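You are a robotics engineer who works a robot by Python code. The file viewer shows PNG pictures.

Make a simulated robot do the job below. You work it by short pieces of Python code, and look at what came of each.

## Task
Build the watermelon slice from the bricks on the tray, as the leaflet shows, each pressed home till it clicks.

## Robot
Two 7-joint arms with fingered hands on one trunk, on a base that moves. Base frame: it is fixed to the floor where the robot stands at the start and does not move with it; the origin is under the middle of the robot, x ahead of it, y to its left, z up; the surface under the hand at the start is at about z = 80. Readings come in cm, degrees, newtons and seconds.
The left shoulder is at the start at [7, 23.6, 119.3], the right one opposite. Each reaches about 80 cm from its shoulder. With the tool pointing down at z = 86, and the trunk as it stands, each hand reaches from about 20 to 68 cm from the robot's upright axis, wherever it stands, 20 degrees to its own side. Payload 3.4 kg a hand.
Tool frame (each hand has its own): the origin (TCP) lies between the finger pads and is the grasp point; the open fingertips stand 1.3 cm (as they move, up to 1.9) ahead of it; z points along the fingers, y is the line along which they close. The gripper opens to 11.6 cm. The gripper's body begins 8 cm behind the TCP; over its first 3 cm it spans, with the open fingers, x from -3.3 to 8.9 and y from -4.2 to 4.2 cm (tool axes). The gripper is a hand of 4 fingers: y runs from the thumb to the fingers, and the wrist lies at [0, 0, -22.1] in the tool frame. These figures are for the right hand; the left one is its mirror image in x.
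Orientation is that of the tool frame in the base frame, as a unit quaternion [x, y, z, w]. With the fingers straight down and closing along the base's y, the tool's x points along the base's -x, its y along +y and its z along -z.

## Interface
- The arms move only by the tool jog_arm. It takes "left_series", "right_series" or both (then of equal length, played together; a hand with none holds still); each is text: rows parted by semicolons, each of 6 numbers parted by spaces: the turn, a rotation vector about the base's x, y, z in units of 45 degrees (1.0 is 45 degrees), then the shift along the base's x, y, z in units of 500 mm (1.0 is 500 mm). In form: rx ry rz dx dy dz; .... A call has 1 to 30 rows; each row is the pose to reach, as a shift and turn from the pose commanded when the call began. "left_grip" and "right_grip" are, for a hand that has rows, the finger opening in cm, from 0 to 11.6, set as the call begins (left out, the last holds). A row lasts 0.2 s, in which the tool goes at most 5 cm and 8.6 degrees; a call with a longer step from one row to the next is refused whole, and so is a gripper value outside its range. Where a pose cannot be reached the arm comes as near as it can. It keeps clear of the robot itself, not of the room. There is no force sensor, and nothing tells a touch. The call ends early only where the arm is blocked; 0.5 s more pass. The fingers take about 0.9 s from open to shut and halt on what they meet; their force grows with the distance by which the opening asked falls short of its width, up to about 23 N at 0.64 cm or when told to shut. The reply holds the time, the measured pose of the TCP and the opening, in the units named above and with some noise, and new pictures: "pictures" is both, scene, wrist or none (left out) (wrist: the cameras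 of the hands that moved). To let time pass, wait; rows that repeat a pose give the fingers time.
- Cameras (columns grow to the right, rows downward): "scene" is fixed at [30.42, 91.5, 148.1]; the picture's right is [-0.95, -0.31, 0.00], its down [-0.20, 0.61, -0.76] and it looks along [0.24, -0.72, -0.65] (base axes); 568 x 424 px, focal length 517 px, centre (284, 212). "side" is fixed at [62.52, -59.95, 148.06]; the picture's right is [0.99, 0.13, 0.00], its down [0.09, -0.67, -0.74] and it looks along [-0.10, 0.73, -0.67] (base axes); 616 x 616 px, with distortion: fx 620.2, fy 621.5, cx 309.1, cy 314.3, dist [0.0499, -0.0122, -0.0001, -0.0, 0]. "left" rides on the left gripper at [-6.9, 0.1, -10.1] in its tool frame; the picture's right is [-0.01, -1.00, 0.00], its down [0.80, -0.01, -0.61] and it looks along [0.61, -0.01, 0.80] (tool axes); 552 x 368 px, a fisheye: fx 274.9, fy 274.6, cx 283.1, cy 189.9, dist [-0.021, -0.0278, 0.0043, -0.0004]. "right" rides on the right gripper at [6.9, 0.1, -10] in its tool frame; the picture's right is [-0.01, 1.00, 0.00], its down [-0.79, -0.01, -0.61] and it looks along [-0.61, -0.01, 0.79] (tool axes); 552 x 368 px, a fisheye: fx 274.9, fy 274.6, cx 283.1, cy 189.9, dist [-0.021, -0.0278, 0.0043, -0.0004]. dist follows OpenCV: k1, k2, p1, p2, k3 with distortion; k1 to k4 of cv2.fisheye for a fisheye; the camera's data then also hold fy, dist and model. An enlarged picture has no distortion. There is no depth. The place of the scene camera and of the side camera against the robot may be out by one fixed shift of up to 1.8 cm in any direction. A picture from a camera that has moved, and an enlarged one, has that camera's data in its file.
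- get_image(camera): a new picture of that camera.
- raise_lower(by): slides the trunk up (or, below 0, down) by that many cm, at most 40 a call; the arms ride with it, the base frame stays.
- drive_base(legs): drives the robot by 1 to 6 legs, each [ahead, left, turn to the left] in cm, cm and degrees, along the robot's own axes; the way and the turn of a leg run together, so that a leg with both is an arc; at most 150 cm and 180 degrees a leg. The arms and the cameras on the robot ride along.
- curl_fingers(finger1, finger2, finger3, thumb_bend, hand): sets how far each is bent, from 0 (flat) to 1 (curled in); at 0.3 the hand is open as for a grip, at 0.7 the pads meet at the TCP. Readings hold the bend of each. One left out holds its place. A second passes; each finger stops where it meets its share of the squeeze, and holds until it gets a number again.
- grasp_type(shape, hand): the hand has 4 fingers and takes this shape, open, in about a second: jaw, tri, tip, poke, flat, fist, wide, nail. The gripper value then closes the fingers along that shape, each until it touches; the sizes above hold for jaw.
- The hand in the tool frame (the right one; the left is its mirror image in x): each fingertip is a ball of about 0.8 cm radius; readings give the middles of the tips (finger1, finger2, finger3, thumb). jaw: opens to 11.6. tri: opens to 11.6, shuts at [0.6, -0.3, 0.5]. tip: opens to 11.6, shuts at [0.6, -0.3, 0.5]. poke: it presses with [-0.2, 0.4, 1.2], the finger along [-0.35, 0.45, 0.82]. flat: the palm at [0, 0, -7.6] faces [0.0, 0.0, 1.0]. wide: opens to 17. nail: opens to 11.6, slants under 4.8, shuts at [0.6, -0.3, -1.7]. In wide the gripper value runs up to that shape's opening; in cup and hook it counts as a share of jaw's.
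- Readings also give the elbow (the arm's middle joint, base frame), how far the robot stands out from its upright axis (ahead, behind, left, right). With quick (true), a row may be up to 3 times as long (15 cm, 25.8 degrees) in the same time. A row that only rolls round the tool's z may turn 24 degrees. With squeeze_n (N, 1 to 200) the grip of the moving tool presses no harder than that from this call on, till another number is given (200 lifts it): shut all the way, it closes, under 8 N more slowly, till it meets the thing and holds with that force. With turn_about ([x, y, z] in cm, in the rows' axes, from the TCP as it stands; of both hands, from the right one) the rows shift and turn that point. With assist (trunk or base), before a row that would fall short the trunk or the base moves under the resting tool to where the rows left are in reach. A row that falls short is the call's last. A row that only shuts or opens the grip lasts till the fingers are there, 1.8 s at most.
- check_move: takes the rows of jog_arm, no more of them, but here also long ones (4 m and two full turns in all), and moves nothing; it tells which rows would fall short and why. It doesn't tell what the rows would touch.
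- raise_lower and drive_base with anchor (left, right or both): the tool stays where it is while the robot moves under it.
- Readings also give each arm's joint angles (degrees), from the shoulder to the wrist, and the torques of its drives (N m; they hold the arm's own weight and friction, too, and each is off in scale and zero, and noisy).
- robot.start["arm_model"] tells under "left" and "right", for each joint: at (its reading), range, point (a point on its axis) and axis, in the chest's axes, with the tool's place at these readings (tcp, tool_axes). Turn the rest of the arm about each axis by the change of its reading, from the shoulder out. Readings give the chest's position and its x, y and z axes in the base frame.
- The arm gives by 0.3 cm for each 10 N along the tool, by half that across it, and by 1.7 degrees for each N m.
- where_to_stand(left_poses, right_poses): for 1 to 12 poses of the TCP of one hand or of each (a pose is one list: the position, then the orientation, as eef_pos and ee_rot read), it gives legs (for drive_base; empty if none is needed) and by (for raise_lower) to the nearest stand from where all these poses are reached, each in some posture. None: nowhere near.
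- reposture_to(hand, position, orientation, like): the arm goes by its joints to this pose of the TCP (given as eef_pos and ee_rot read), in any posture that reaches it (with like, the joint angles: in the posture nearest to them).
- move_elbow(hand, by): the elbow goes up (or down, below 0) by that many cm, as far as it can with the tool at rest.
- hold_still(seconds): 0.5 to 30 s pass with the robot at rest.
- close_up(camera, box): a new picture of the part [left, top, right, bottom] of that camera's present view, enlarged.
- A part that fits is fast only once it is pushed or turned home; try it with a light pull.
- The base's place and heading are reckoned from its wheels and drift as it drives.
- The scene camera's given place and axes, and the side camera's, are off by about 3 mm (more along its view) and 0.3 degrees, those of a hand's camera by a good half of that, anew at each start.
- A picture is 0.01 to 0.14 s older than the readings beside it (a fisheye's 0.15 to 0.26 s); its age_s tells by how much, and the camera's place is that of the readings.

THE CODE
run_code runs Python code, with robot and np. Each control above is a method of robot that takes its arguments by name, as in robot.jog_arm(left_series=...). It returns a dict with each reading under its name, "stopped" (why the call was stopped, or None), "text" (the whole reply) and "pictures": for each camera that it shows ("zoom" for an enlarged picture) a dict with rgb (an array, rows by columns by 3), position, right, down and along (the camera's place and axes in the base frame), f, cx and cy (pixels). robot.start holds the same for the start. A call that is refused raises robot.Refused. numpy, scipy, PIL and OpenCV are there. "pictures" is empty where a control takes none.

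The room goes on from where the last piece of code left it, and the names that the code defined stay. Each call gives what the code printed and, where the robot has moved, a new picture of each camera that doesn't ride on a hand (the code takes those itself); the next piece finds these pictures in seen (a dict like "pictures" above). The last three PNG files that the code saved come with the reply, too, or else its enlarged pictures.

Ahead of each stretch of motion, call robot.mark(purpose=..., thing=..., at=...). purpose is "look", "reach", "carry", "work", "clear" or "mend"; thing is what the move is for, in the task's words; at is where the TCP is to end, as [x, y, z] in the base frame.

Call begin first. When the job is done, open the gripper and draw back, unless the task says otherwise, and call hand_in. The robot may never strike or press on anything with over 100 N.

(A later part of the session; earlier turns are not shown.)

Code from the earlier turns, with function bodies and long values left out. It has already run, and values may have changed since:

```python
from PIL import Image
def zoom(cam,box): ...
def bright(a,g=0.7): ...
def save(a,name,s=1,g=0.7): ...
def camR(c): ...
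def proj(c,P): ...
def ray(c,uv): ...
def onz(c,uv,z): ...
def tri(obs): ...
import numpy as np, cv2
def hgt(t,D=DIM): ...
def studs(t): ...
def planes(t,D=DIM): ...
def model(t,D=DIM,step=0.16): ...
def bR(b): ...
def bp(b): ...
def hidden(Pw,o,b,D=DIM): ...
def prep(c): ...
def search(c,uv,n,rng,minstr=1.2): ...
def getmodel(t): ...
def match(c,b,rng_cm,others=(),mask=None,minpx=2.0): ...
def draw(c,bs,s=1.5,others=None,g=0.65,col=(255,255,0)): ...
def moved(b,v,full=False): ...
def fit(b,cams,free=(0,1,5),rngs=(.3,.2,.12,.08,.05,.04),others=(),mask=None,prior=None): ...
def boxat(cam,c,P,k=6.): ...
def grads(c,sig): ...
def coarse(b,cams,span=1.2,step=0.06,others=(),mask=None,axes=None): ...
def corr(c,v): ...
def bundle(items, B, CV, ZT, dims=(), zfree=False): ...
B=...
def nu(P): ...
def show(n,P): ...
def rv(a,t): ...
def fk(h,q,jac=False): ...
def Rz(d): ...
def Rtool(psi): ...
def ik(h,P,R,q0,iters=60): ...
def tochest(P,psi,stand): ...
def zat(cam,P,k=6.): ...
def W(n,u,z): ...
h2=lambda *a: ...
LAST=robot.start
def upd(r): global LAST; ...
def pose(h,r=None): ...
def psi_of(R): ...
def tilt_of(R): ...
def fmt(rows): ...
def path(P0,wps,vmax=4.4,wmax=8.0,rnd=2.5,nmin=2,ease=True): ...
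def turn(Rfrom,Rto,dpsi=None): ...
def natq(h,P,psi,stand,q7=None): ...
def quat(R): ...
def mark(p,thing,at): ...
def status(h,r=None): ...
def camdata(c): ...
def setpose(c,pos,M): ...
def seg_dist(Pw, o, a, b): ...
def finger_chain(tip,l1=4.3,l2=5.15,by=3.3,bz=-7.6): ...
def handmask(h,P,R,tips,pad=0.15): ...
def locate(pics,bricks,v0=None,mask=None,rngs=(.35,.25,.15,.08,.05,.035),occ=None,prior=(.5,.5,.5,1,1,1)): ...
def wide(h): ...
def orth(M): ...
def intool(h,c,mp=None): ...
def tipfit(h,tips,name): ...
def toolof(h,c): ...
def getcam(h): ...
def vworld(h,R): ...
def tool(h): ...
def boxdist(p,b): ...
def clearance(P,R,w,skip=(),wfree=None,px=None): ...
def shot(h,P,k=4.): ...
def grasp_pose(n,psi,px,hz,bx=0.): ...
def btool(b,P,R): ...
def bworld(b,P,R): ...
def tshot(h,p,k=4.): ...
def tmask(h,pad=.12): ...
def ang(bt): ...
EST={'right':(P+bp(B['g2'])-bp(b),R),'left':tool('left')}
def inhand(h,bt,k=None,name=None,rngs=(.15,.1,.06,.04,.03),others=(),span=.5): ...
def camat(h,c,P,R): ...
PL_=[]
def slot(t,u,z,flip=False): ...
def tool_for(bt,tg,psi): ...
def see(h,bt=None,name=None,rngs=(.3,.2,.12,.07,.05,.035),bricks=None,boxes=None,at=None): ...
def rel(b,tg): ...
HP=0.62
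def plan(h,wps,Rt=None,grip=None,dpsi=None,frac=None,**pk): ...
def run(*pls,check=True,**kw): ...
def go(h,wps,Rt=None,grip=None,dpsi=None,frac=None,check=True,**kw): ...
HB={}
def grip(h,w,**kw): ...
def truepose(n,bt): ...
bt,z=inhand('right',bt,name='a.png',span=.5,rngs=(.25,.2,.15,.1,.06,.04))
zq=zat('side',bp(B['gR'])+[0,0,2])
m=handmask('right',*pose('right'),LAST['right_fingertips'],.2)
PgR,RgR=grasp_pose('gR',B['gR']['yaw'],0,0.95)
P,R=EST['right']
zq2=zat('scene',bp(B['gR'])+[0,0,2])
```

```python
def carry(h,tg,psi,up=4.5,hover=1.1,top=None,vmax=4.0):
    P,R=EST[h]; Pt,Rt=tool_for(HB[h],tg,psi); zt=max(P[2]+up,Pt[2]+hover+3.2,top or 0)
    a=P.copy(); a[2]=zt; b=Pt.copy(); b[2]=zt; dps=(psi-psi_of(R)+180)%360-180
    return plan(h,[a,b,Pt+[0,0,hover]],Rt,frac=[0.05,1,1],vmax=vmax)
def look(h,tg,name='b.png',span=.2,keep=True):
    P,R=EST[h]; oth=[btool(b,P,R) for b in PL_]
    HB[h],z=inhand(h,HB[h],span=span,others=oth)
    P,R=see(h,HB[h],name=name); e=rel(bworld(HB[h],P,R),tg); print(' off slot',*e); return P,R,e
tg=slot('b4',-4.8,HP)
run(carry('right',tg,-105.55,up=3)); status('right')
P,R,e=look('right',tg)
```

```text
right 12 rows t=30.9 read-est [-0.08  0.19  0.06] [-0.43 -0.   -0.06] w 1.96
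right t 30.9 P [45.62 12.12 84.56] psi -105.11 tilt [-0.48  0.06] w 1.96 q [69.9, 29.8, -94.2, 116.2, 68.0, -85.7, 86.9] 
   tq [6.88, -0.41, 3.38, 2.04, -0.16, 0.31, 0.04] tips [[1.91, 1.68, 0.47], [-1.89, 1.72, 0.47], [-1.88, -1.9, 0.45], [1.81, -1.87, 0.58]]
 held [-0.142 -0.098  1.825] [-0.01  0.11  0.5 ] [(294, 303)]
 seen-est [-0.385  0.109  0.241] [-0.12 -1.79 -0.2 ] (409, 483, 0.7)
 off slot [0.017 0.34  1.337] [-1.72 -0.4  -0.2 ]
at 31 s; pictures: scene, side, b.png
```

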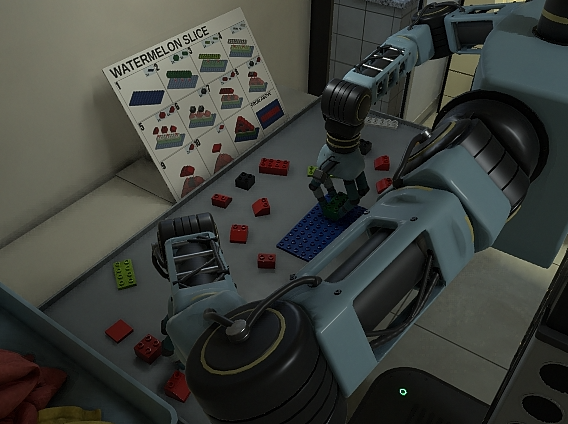

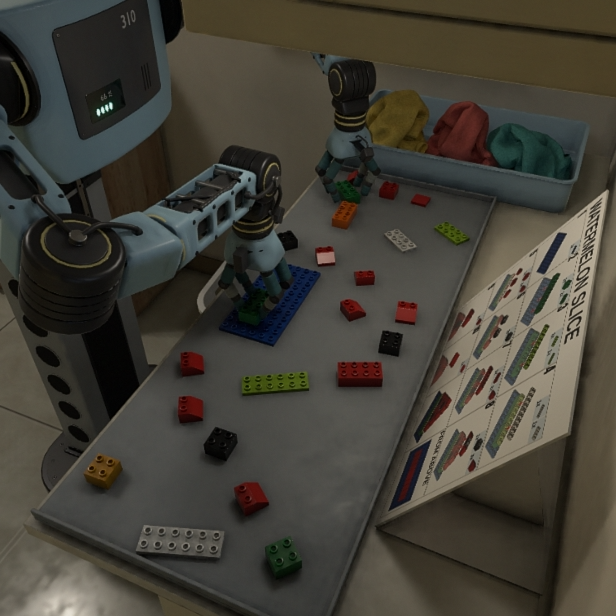

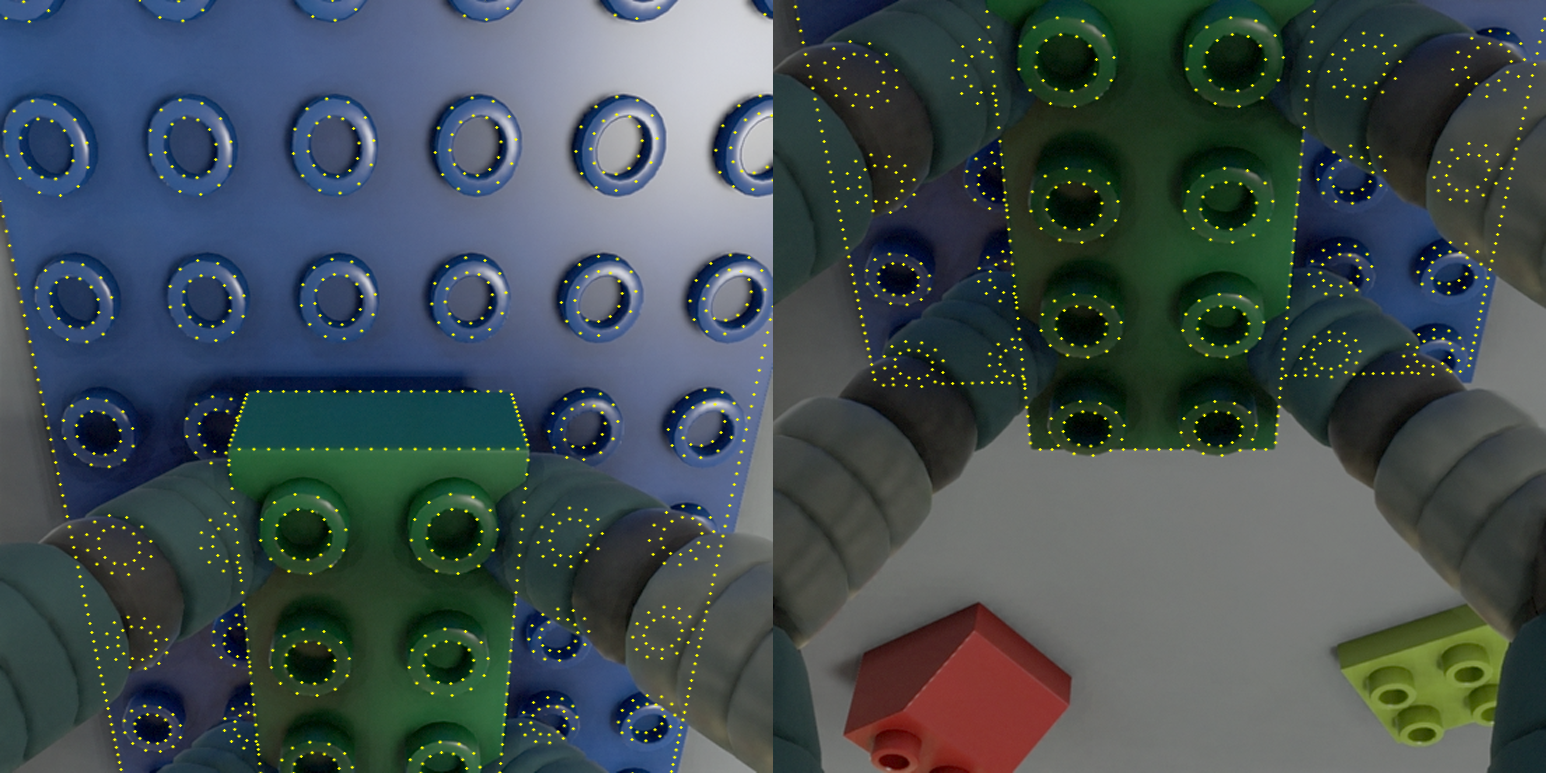

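```python
def score(pics,bricks,Dv,occ,mask,sigcm):
    sc=np.zeros(len(Dv))
    for c in pics:
        o=np.array(c['position']); H,W_=c['rgb'].shape[:2]; PP=[];TT=[]
        for b in bricks:
            P,T,K=getmodel(b['t']); R=bR(b); Pw=P@R.T+bp(b); u=proj(c,Pw); ok=(u[:,0]>0)&(u[:,0]<W_)&(u[:,1]>0)&(u[:,1]<H)&((Pw-o)@c['along']>1)
            Pw=Pw[ok]; Tw=T[ok]@R.T
            if not len(Pw): continue
            vis=~hidden(Pw,o,b)
            for ob in occ:
                if ob is not b: vis&=~hidden(Pw,o,ob)
            if mask is not None: vis&=~mask(Pw,o)
            PP.append(Pw[vis]); TT.append(Tw[vis])
        if not PP or not sum(map(len,PP)): continue
        Pw=np.vstack(PP); Tw=np.vstack(TT); k=max(1,len(Pw)//350); Pw=Pw[::k]; Tw=Tw[::k]
        uv=proj(c,Pw); tv=proj(c,Pw+.01*Tw)-uv; tv/=np.linalg.norm(tv,axis=1,keepdims=True); n=np.c_[-tv[:,1],tv[:,0]]
        ppc=c['f']/np.median(np.linalg.norm(Pw-o,axis=1)); xx,xy,yy=grads(c,max(1.,round(sigcm*ppc,1)))
        q=proj(c,(Pw[None]+Dv[:,None]).reshape(-1,3)).reshape(len(Dv),len(Pw),2)
        i=np.clip(q[...,1].astype(int),0,H-1); j=np.clip(q[...,0].astype(int),0,W_-1); a,b_,d=xx[i,j],xy[i,j],yy[i,j]
        e=np.maximum(a*n[:,0]**2+2*b_*n[:,0]*n[:,1]+d*n[:,1]**2,0); e2=np.maximum(a+d-e,0)
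        sc+=(e**.25-e2**.25).sum(1)*k
    return sc
def grid3(sx,sz,st,stz):
    g=np.arange(-sx,sx+1e-6,st); gz=np.arange(-sz,sz+1e-6,stz) if sz else [0]
    return np.array(np.meshgrid(g,g,gz)).reshape(3,-1).T
def see(h,bt=None,name=None,rngs=(.1,.07,.05,.035,.03),bricks=None,boxes=None,at=None,sx=.48,sz=.3):
    P,R=at or EST[h]; bricks=bricks or [B['base']]+PL_
    pics=[camat(h,zoom(h,b),P,R) for b in (boxes or ([195,10,371,186],[195,120,371,296]))]
    for p in pics: prep(p)
    occ=list(bricks)+([bworld(bt,P,R)] if bt else []); m=handmask(h,P,R,LAST[h+'_fingertips'],.25)
    Dv=grid3(sx,sz,.06,.15); d=-Dv[score(pics,bricks,Dv,occ,m,.035).argmax()]
    P=P+d; occ=list(bricks)+([bworld(bt,P,R)] if bt else []); m=handmask(h,P,R,LAST[h+'_fingertips'],.2)
    v,q=locate(pics,bricks,v0=np.r_[d,0,0,0],mask=m,occ=occ,rngs=rngs,prior=(.3,.3,.3,.4,.4,.6))
    P2,R2=toolof(h,corr(pics[0],v)); print(' seen-est',(P2-EST[h][0]).round(3),turn(EST[h][1],R2).round(2),q)
    if name:
        bs=list(bricks)+([bworld(bt,P2,R2)] if bt else [])
        Image.fromarray(np.hstack([draw(corr(p,v),bs,1.4) for p in pics])).save(name)
    return P2,R2
def fixedfit(h,b,P,R,name=None,free=(0,1,2,5)):
    m=handmask(h,P,R,LAST[h+'_fingertips'],.15); zs_=[zat(c,bp(b)+[0,0,1]) for c in('side','scene')]
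    f=fit(b,zs_,free=free,mask=m,others=PL_,rngs=(.15,.1,.06,.04))
    if name: Image.fromarray(np.hstack([draw(zs_[0],[f]+PL_,1.3)[:800,:800],np.pad(draw(zs_[1],[f]+PL_,1.3),((0,300),(0,0),(0,0)))[:800]])).save(name)
    return f
P,R,e=look('right',tg)
f=fixedfit('right',bworld(HB['right'],P,R),P,R,'c.png'); print('fixed cams',*rel(f,tg),f['q'])
```

```text
held [-0.144 -0.098  1.826] [-0.02  0.07  0.48] [(294, 303)]
 seen-est [-0.294  0.11   0.076] [-0.26  0.25  0.02] (559, 562, 0.33)
 off slot [0.019 0.313 1.176] [0.2  0.32 0.04]
fixed cams [-0.002  0.297  1.141] [0.2  0.32 0.03] [(255, 274), (256, 270)]
at 31 s; pictures: b.png, c.png
```

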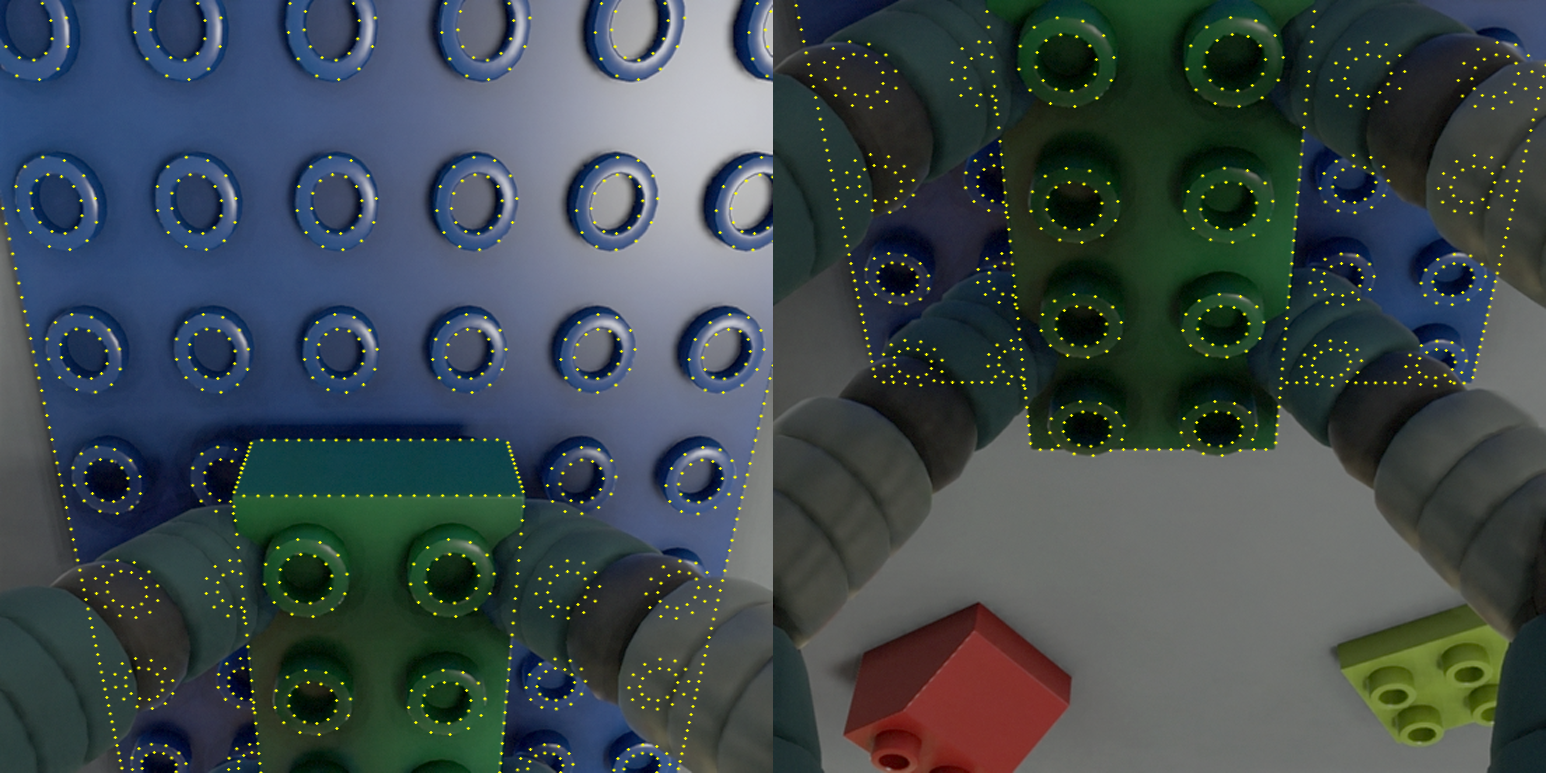

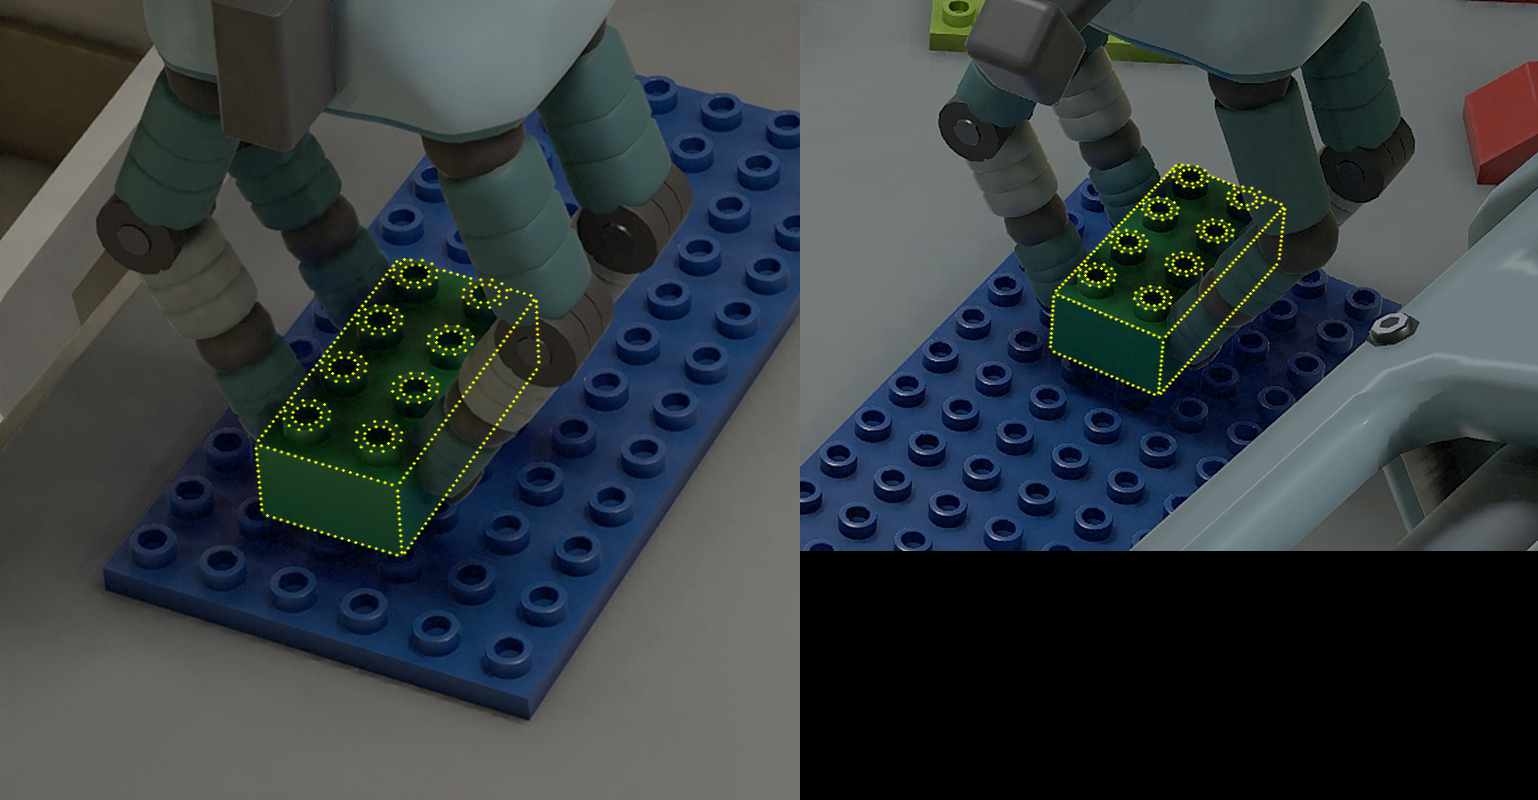

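```python
EST['right']=(P,R); Pt,Rt=tool_for(HB['right'],tg,-105.55)
go('right',[Pt+[0,0,.55]],Rt); status('right')
P,R,e=look('right',tg,span=0)
```

```text
right 2 rows t=31.7 read-est [ 0.2  -0.06 -0.03] [ 0.13 -0.13 -0.04] w 1.96
right t 31.7 P [45.89 11.87 83.92] psi -105.11 tilt [ 0.07 -0.09] w 1.96 q [69.3, 30.4, -94.4, 115.5, 67.2, -84.4, 86.0] 
   tq [6.55, -0.59, 3.29, 2.96, -0.3, 0.32, 0.16] tips [[1.91, 1.68, 0.47], [-1.89, 1.72, 0.47], [-1.88, -1.9, 0.45], [1.81, -1.87, 0.58]]
 held [-0.143 -0.098  1.824] [-0.02  0.09  0.49] [(295, 303)]
 seen-est [-0.069 -0.083  0.113] [0.31 0.13 0.03] (537, 544, 0.37)
 off slot [-0.089  0.05   0.665] [ 0.21 -0.29  0.03]
at 32 s; pictures: scene, side, b.png
```

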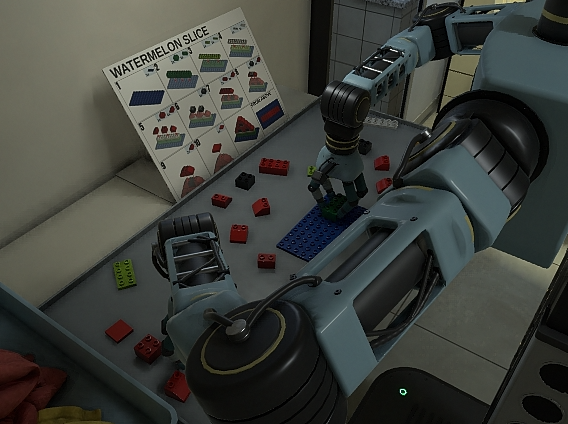

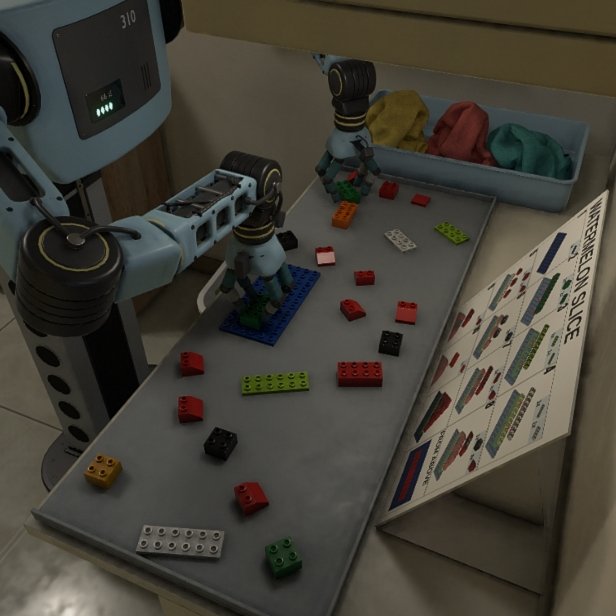

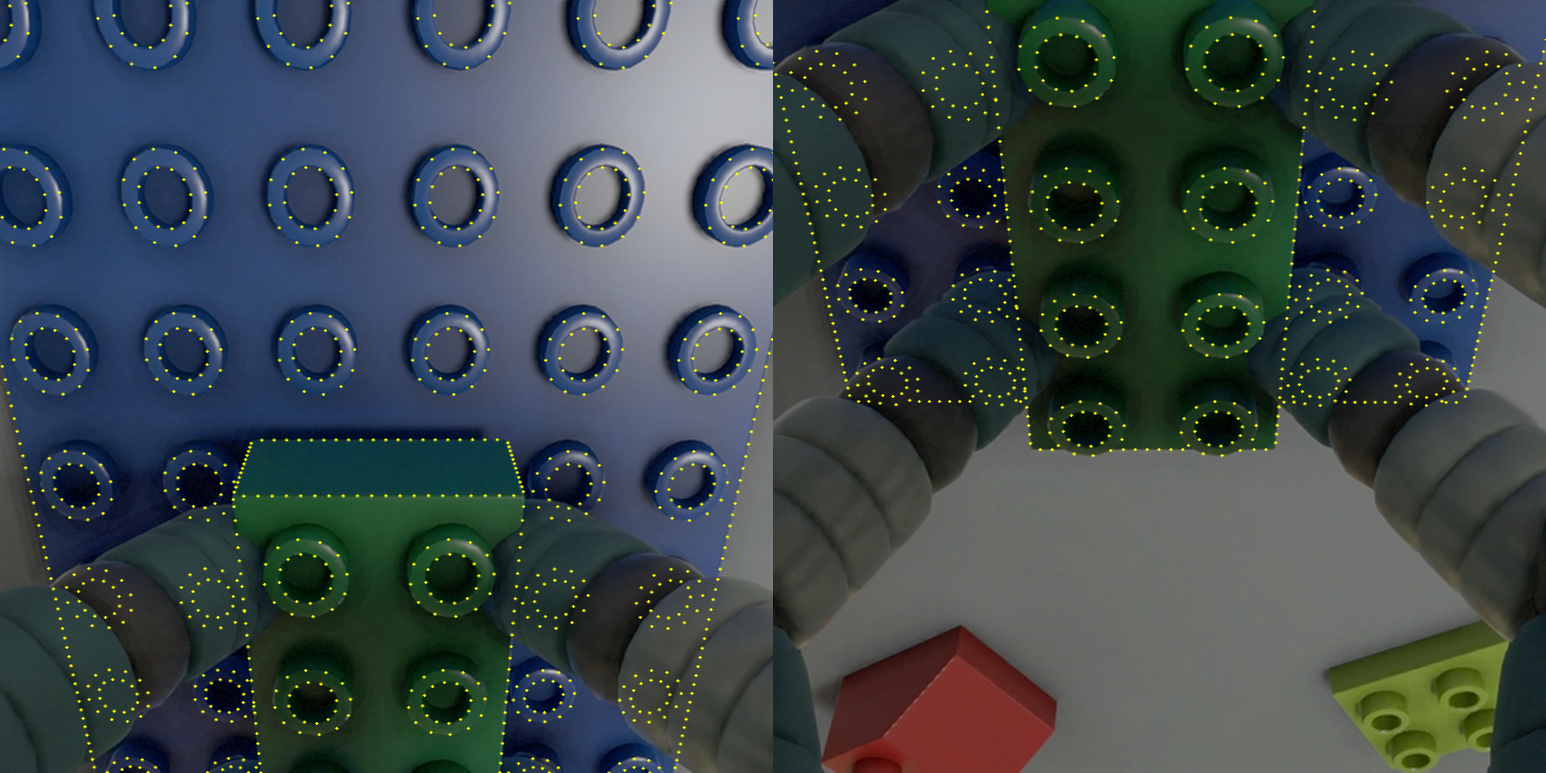

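```python
def nudge(h,e,dz,gain=1.,**kw):
    """take out the sideways error e (plate axes) and go dz up or down"""
    P,R=EST[h]; d=bR(B['base'])@np.array([-e[0]*gain,-e[1]*gain,dz]); return go(h,[P+d],R,**kw)
mark('work','green 2x4 brick',Pt)
EST['right']=(P,EST['right'][1])
P,R=EST['right']; d=bR(B['base'])@np.array([-e[0][0],-e[0][1],0])
go('right',[P+d+[0,0,-.15],P+d+[0,0,-.665]],R,vmax=.3,rnd=0); status('right')
P,R,e=look('right',tg,span=0)
```

```text
right 4 rows t=32.7 read-est [0.3  0.05 0.12] [ 0.04 -0.2   0.12] w 2.12
right t 32.7 P [46.   11.97 83.52] psi -104.95 tilt [-0.02 -0.16] w 2.12 q [68.9, 29.7, -94.5, 114.4, 66.9, -84.1, 85.6] 
   tq [4.85, 0.36, 0.89, 0.31, -0.47, 0.65, 0.14] tips [[1.91, 1.68, 0.47], [-1.89, 1.72, 0.47], [-1.88, -1.91, 0.51], [1.71, -2.04, 0.52]]
 held [-0.221 -0.152  1.915] [ 0.91 -1.74  0.21] [(294, 302)]
 seen-est [0.082 0.081 0.204] [ 0.31  0.04 -0.27] (528, 533, 0.36)
 off slot [ 0.024 -0.005  0.113] [1.05 1.52 0.01]
at 33 s; pictures: scene, side, b.png
```

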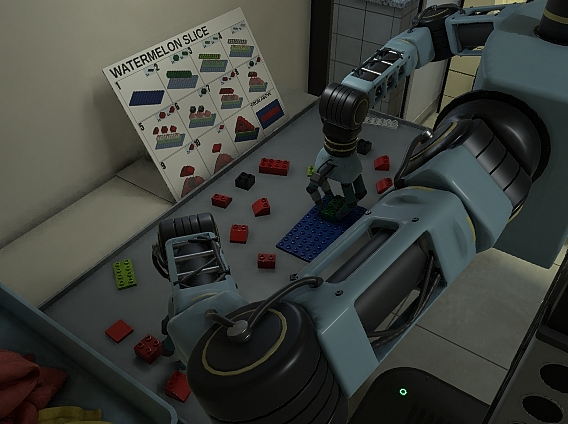

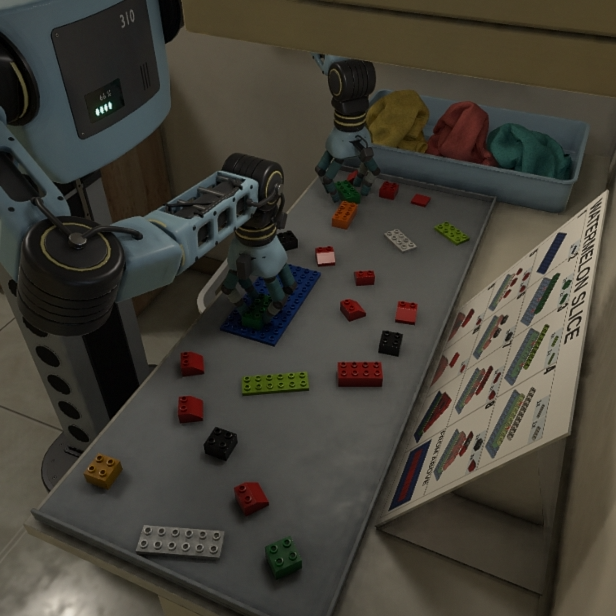

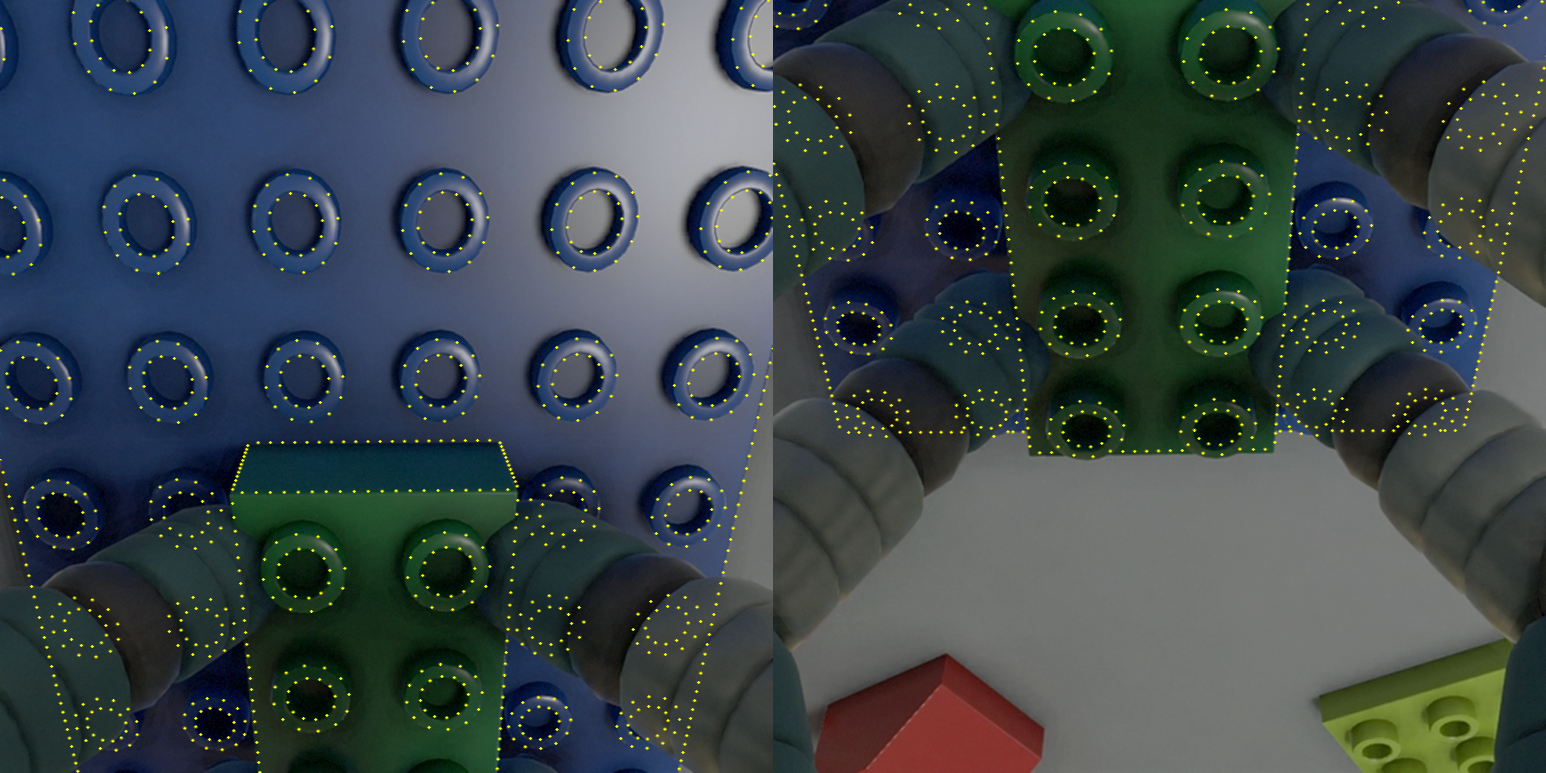

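```python
f=fixedfit('right',bworld(HB['right'],P,R),P,R,free=range(6)); print('fixed cams',*rel(f,tg),f['q'])
zq=zoom('side',[225,285,285,345]); save(zq['rgb'],'a.png',2,.5)
zq2=zoom('scene',[310,185,370,230]); save(zq2['rgb'],'b.png',2,.5)
HB['right'],z=inhand('right',HB['right'],span=0,name='c.png',rngs=(.1,.08,.06,.04,.03,.02))
```

```text
fixed cams [ 0.028 -0.129  0.135] [0.6  2.04 0.46] [(252, 271), (263, 275)]
 held [-0.239 -0.162  1.875] [ 0.77 -2.13  0.16] [(295, 304)]
at 33 s; pictures: a.png, b.png, c.png
```

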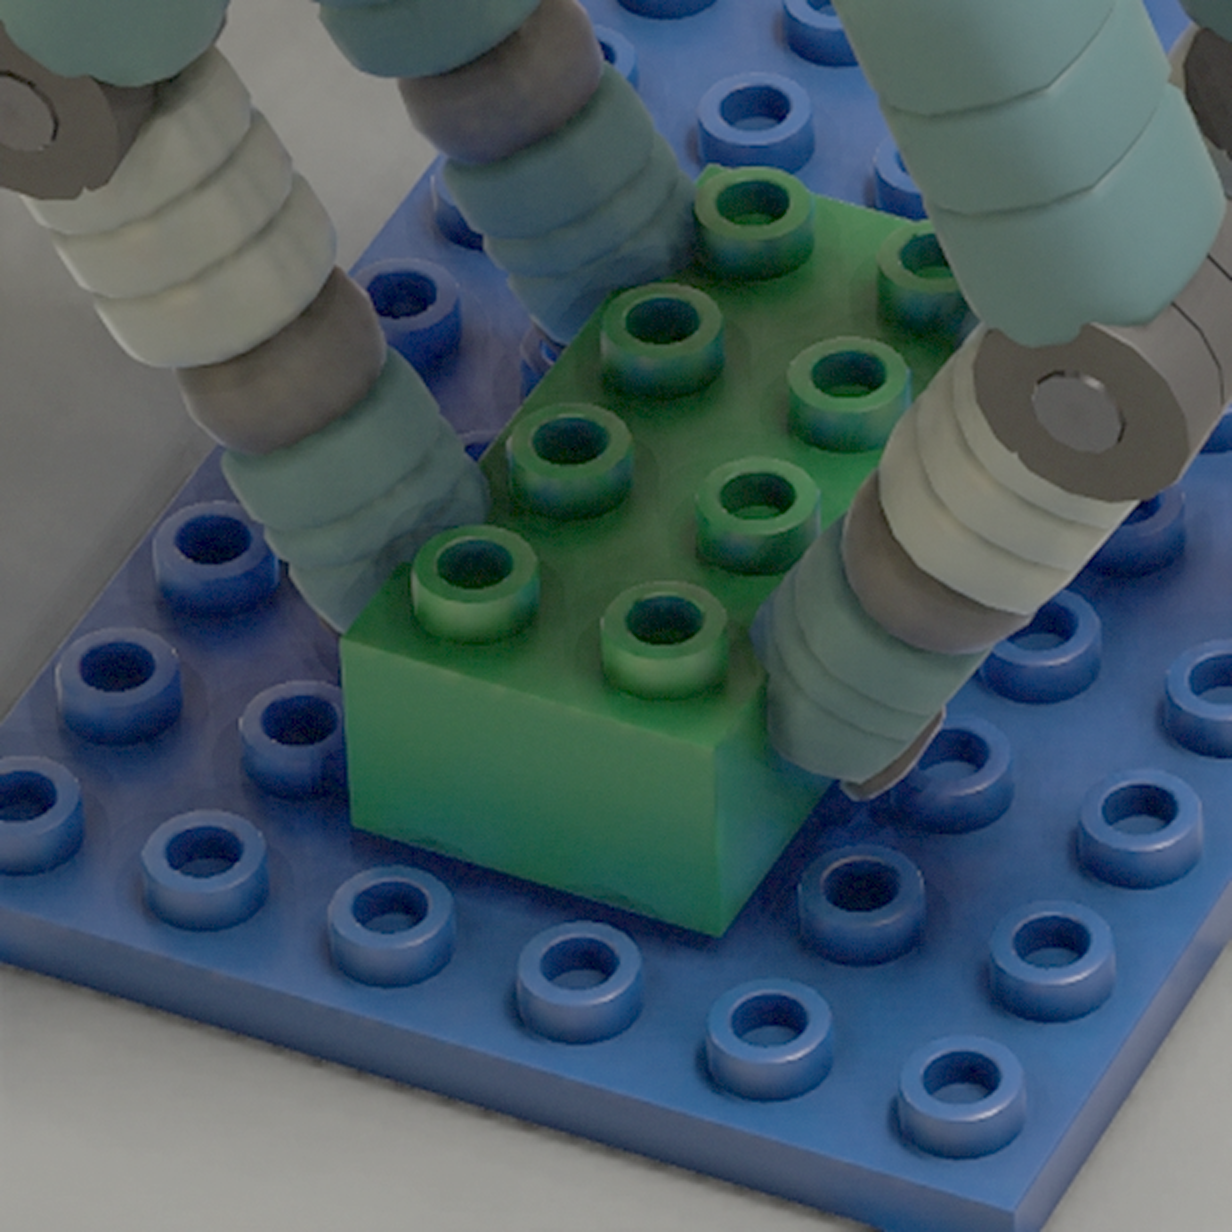

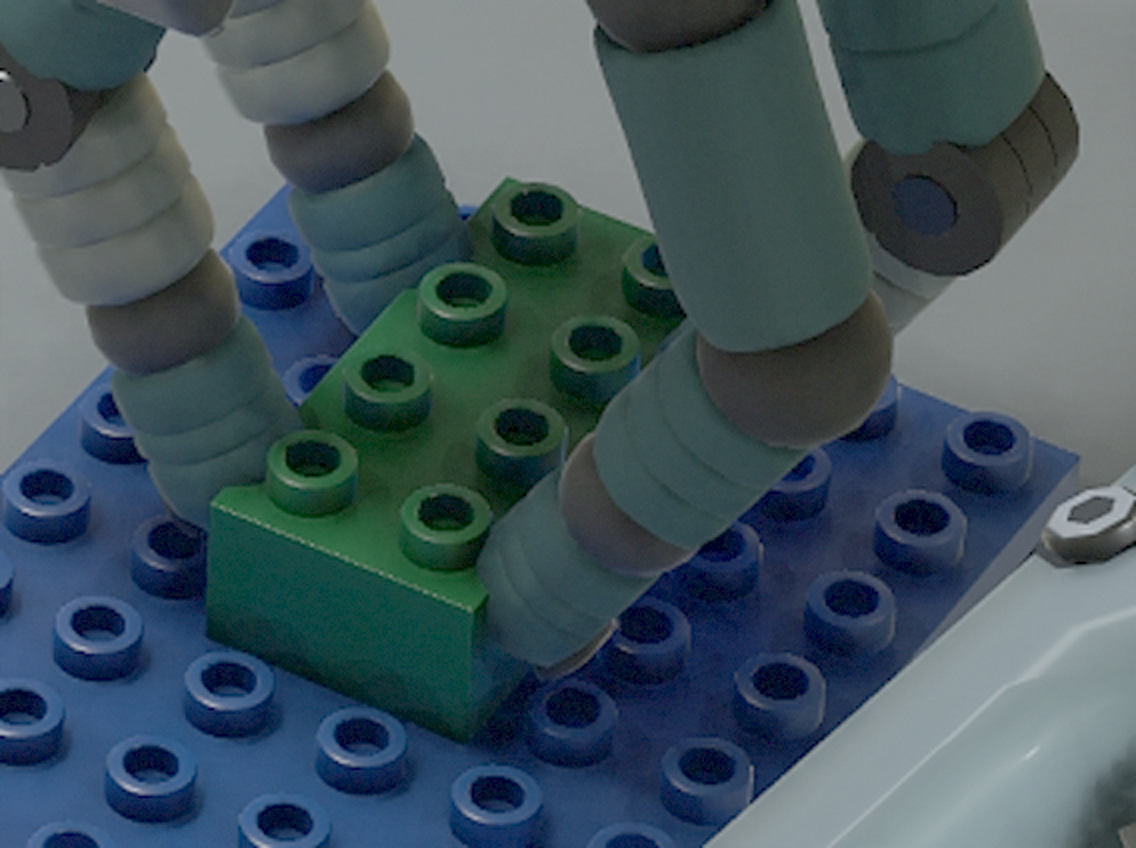

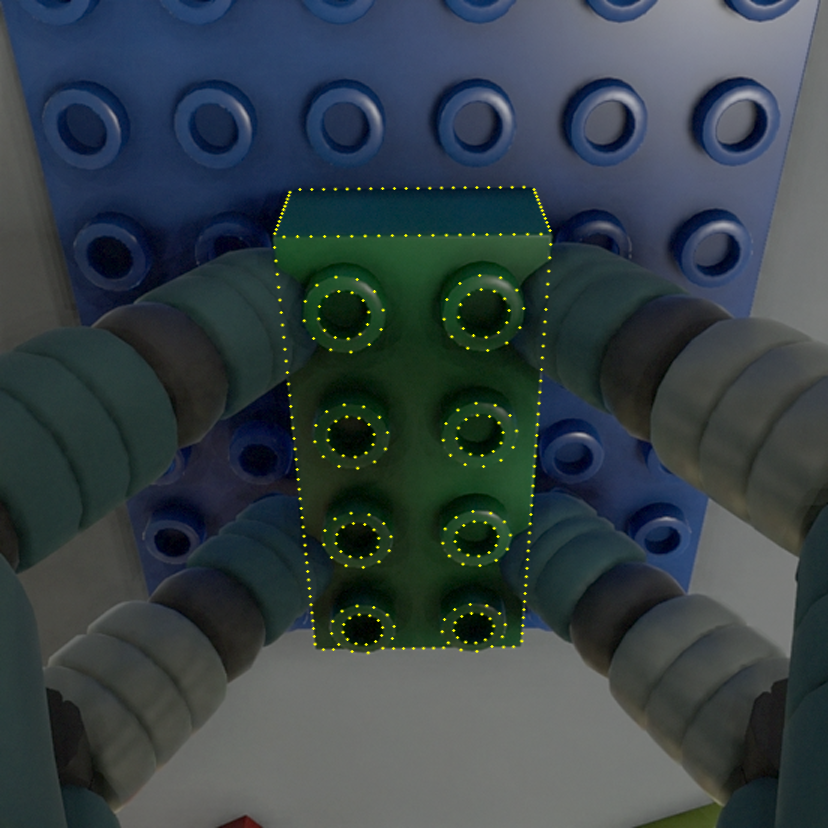

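```python
def rebase(h=None,cams=('side','scene'),held=None,name=None):
    ms=[handmask(a,*EST[a],LAST[a+'_fingertips'],.4) for a in('left','right')]; m=lambda Pw,o: ms[0](Pw,o)|ms[1](Pw,o)
    old=dict(B['base']); zs_=[zat(c,bp(old)+[0,0,.6],{'side':5,'scene':4.5}[c]) for c in cams]
    f=fit(old,zs_,free=(0,1,5),mask=m,others=PL_+([held] if held else []),rngs=(.2,.15,.1,.06,.04))
    dR=Rz(f['yaw']-old['yaw'])
    for b in PL_:
        p=bp(f)+dR@(bp(b)-bp(old)); b.update(x=p[0],y=p[1],yaw=b['yaw']+f['yaw']-old['yaw'])
    B['base'].update(x=f['x'],y=f['y'],yaw=f['yaw']); print(' plate moved',(bR(old).T@(bp(f)-bp(old))).round(3),round(f['yaw']-old['yaw'],2),f['q'])
    if name: Image.fromarray(draw(zs_[0],[B['base']]+PL_,2)).save(name)
rebase(held=f); tg=slot('b4',-4.8,HP); print(rel(f,tg))
Pc,Rc=EST['right']
go('right',[Pc+[0,0,-.4]],Rc,vmax=.3); status('right')
P,R,e=look('right',tg,span=0)
f=fixedfit('right',bworld(HB['right'],P,R),P,R,free=range(6)); print('fixed cams',*rel(f,tg),f['q'])
zq=zoom('side',[225,285,285,345]); save(zq['rgb'],'a.png',2,.5)
```

```text
plate moved [ 0.032 -0.1    0.   ] 0.38 [(903, 918), (1248, 1573)]
(array([-0.004,  0.003,  0.135]), array([0.61, 2.04, 0.08]))
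right 3 rows t=33.8 read-est [ 0.27 -0.03  0.21] [ 0.38 -0.08  0.12] w 2.11
right t 33.8 P [45.97 11.89 83.21] psi -104.95 tilt [ 0.32 -0.04] w 2.11 q [68.6, 29.9, -94.8, 114.1, 66.5, -83.6, 85.3] 
   tq [3.81, -0.66, 0.2, 0.88, -0.27, 0.83, 0.24] tips [[1.91, 1.68, 0.47], [-1.89, 1.72, 0.47], [-1.88, -1.91, 0.5], [1.81, -1.93, 0.55]]
 held [-0.133 -0.122  1.795] [ 0.18 -0.67 -0.02] [(294, 304)]
 seen-est [ 0.148 -0.014  0.416] [ 0.46 -0.11 -0.1 ] (499, 505, 0.4)
 off slot [0.011 0.005 0.045] [0.21 0.27 0.03]
fixed cams [-0.004 -0.051  0.017] [0.06 0.12 0.21] [(243, 269), (263, 274)]
at 34 s; pictures: scene, side, b.png, a.png
```

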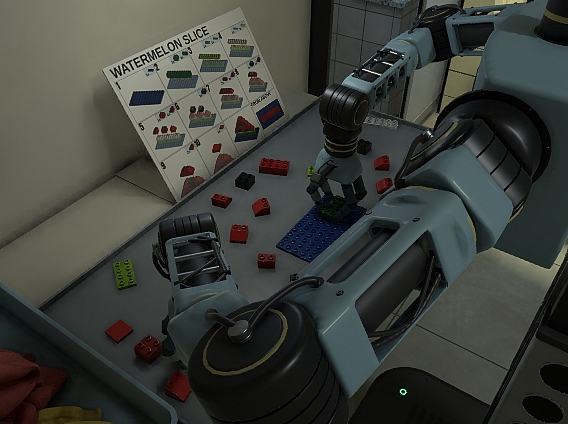

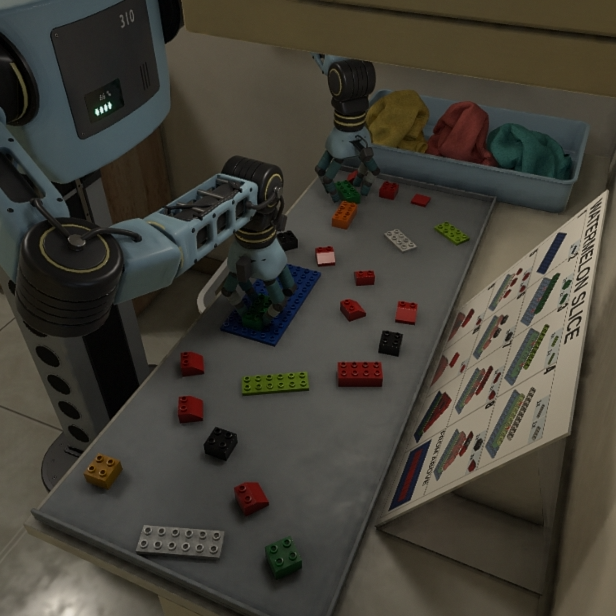

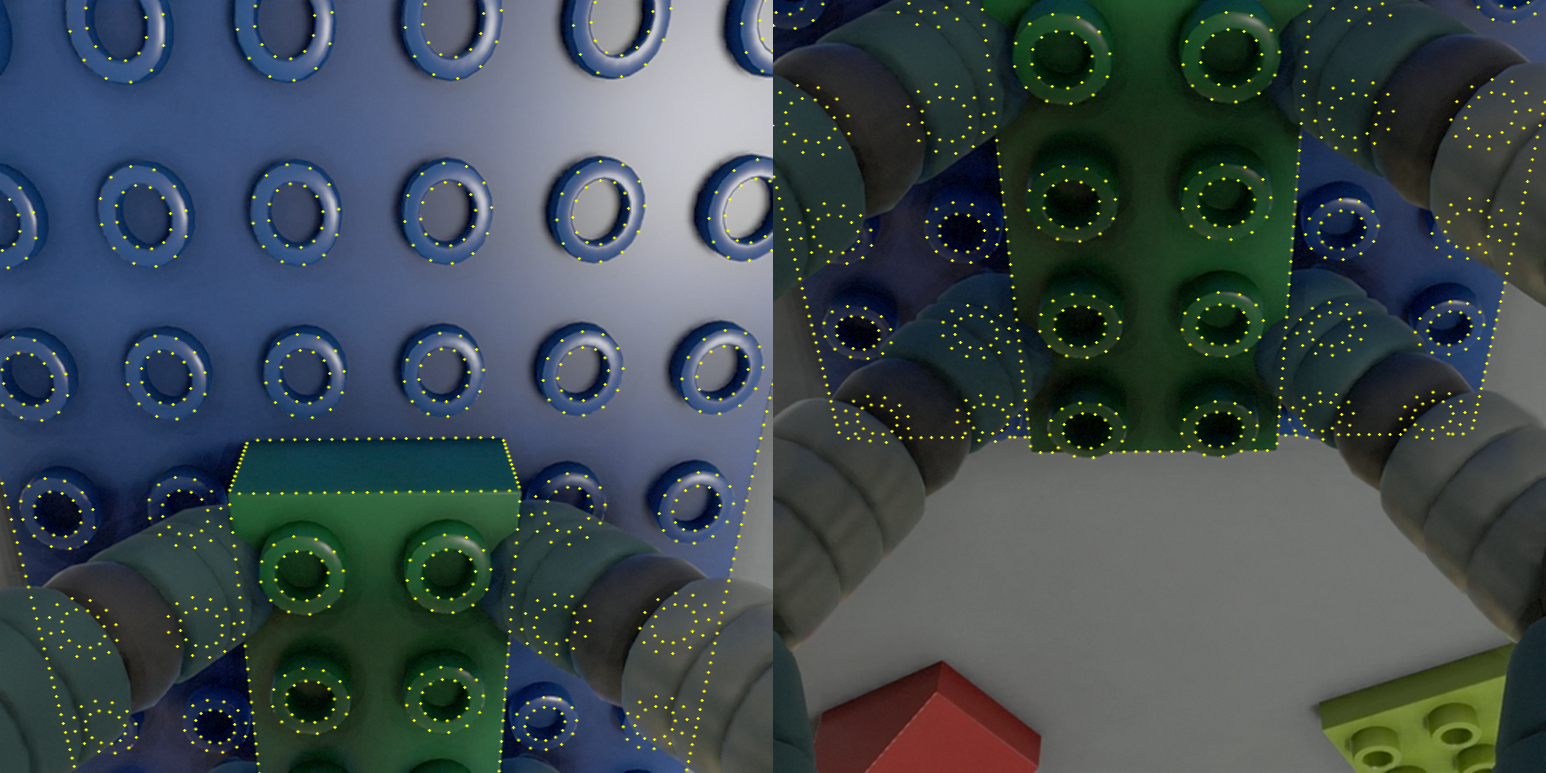

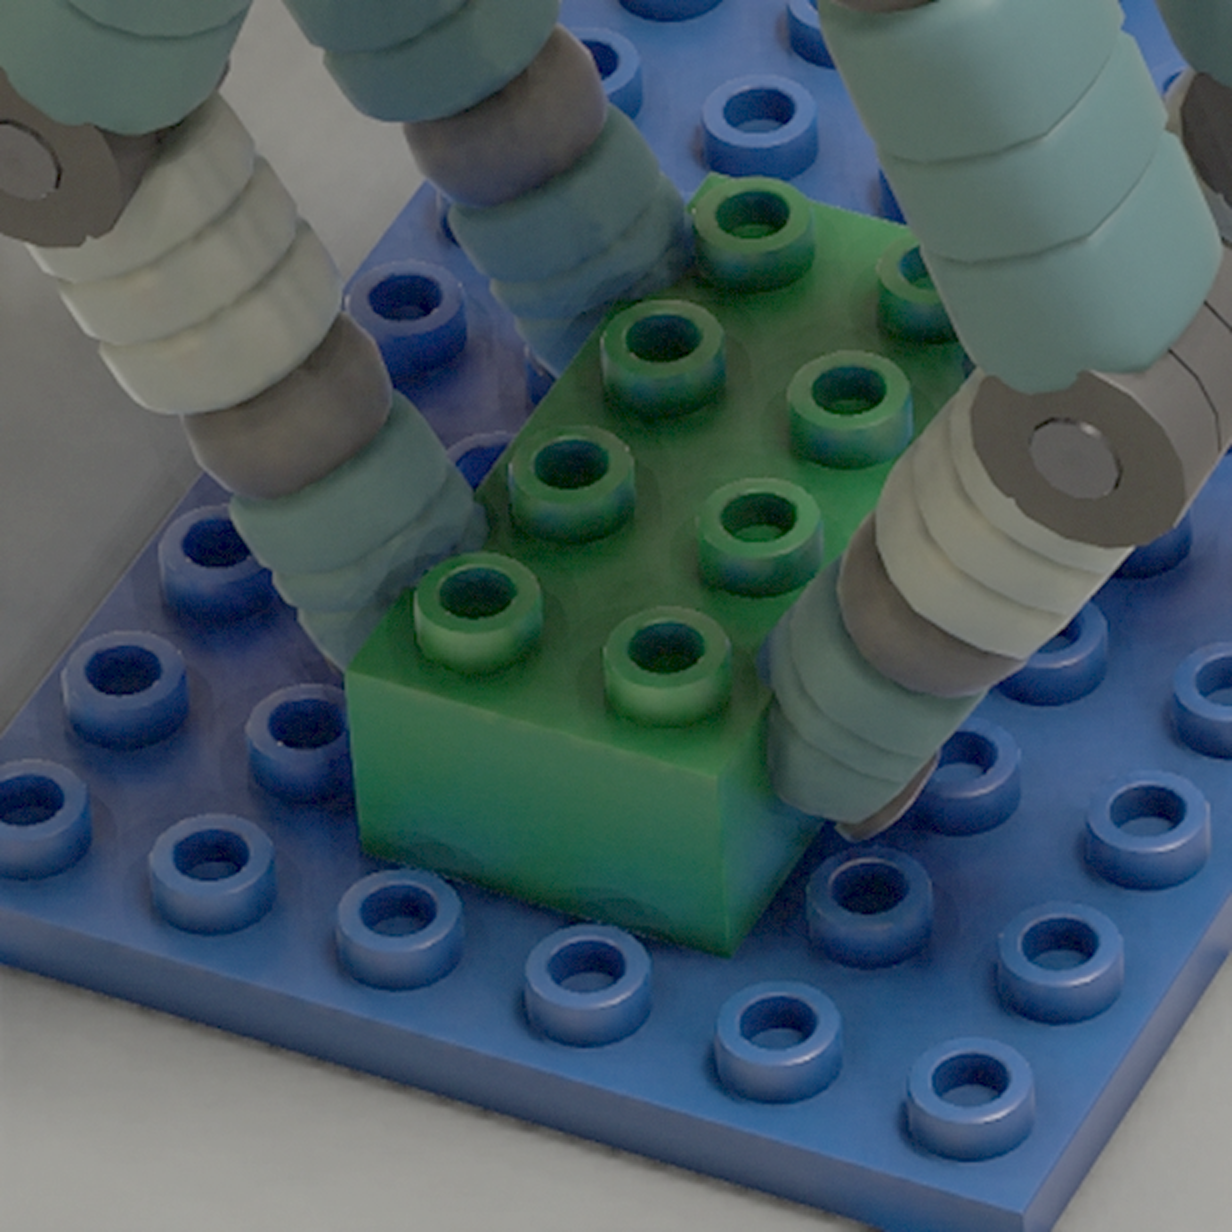

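```python
rebase(held=f); tg=slot('b4',-4.8,HP); print(rel(f,tg))
def plate6(held=None):
    ms=[handmask(a,*EST[a],LAST[a+'_fingertips'],.4) for a in('left','right')]; m=lambda Pw,o: ms[0](Pw,o)|ms[1](Pw,o)
    old=dict(B['base']); zs_=[zat(c,bp(old)+[0,0,.6],{'side':5,'scene':4.5}[c]) for c in('side','scene')]
    g=fit(old,zs_,free=range(6),mask=m,others=PL_+([held] if held else []),rngs=(.25,.2,.15,.1,.06,.04)); print(' plate',*rel(g,old),g['q']); return g
g0=plate6(f)
Pc,Rc=EST['right']
go('right',[Pc+[0,0,.416+.25]],Rc,vmax=.35); status('right')
f=fixedfit('right',moved(f,[0,0,.15,0,0,0]),P,R,free=range(6)); print('fixed cams',*rel(f,tg),f['q'])
g=plate6(f); print('brick on plate',bR(g).T@(bp(f)-bp(g)))
HB['right'],z=inhand('right',HB['right'],span=0)
zq=zoom('side',[215,285,285,355]); save(zq['rgb'],'a.png',2,.5)
```

```text
plate moved [-0.005 -0.043  0.   ] 0.18 [(872, 890), (1250, 1542)]
(array([0.001, 0.007, 0.017]), array([0.06, 0.12, 0.03]))
 plate [ 0.004  0.001 -0.006] [ 0.03 -0.02 -0.02] [(872, 889), (1256, 1544)]
right 4 rows t=34.9 read-est [ 0.25  0.1  -0.23] [ 0.13 -0.13  0.12] w 2.07
right t 34.9 P [45.95 12.02 83.44] psi -104.95 tilt [ 0.07 -0.09] w 2.07 q [68.7, 30.0, -94.5, 114.8, 66.6, -84.1, 85.7] 
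   tq [7.18, -1.11, 3.33, 3.28, -0.25, 0.09, 0.15] tips [[1.91, 1.68, 0.47], [-1.89, 1.72, 0.47], [-1.88, -1.91, 0.5], [1.81, -1.93, 0.55]]
fixed cams [0.007 0.029 0.123] [0.22 0.45 0.01] [(240, 269), (258, 275)]
 plate [0.011 0.019 0.073] [ 0.2   0.35 -0.12] [(934, 953), (1250, 1593)]
brick on plate [-4.808  0.002  0.641]
 held [-0.131 -0.118  1.737] [ 0.08 -0.45 -0.01] [(294, 304)]
at 35 s; pictures: scene, side, a.png
```

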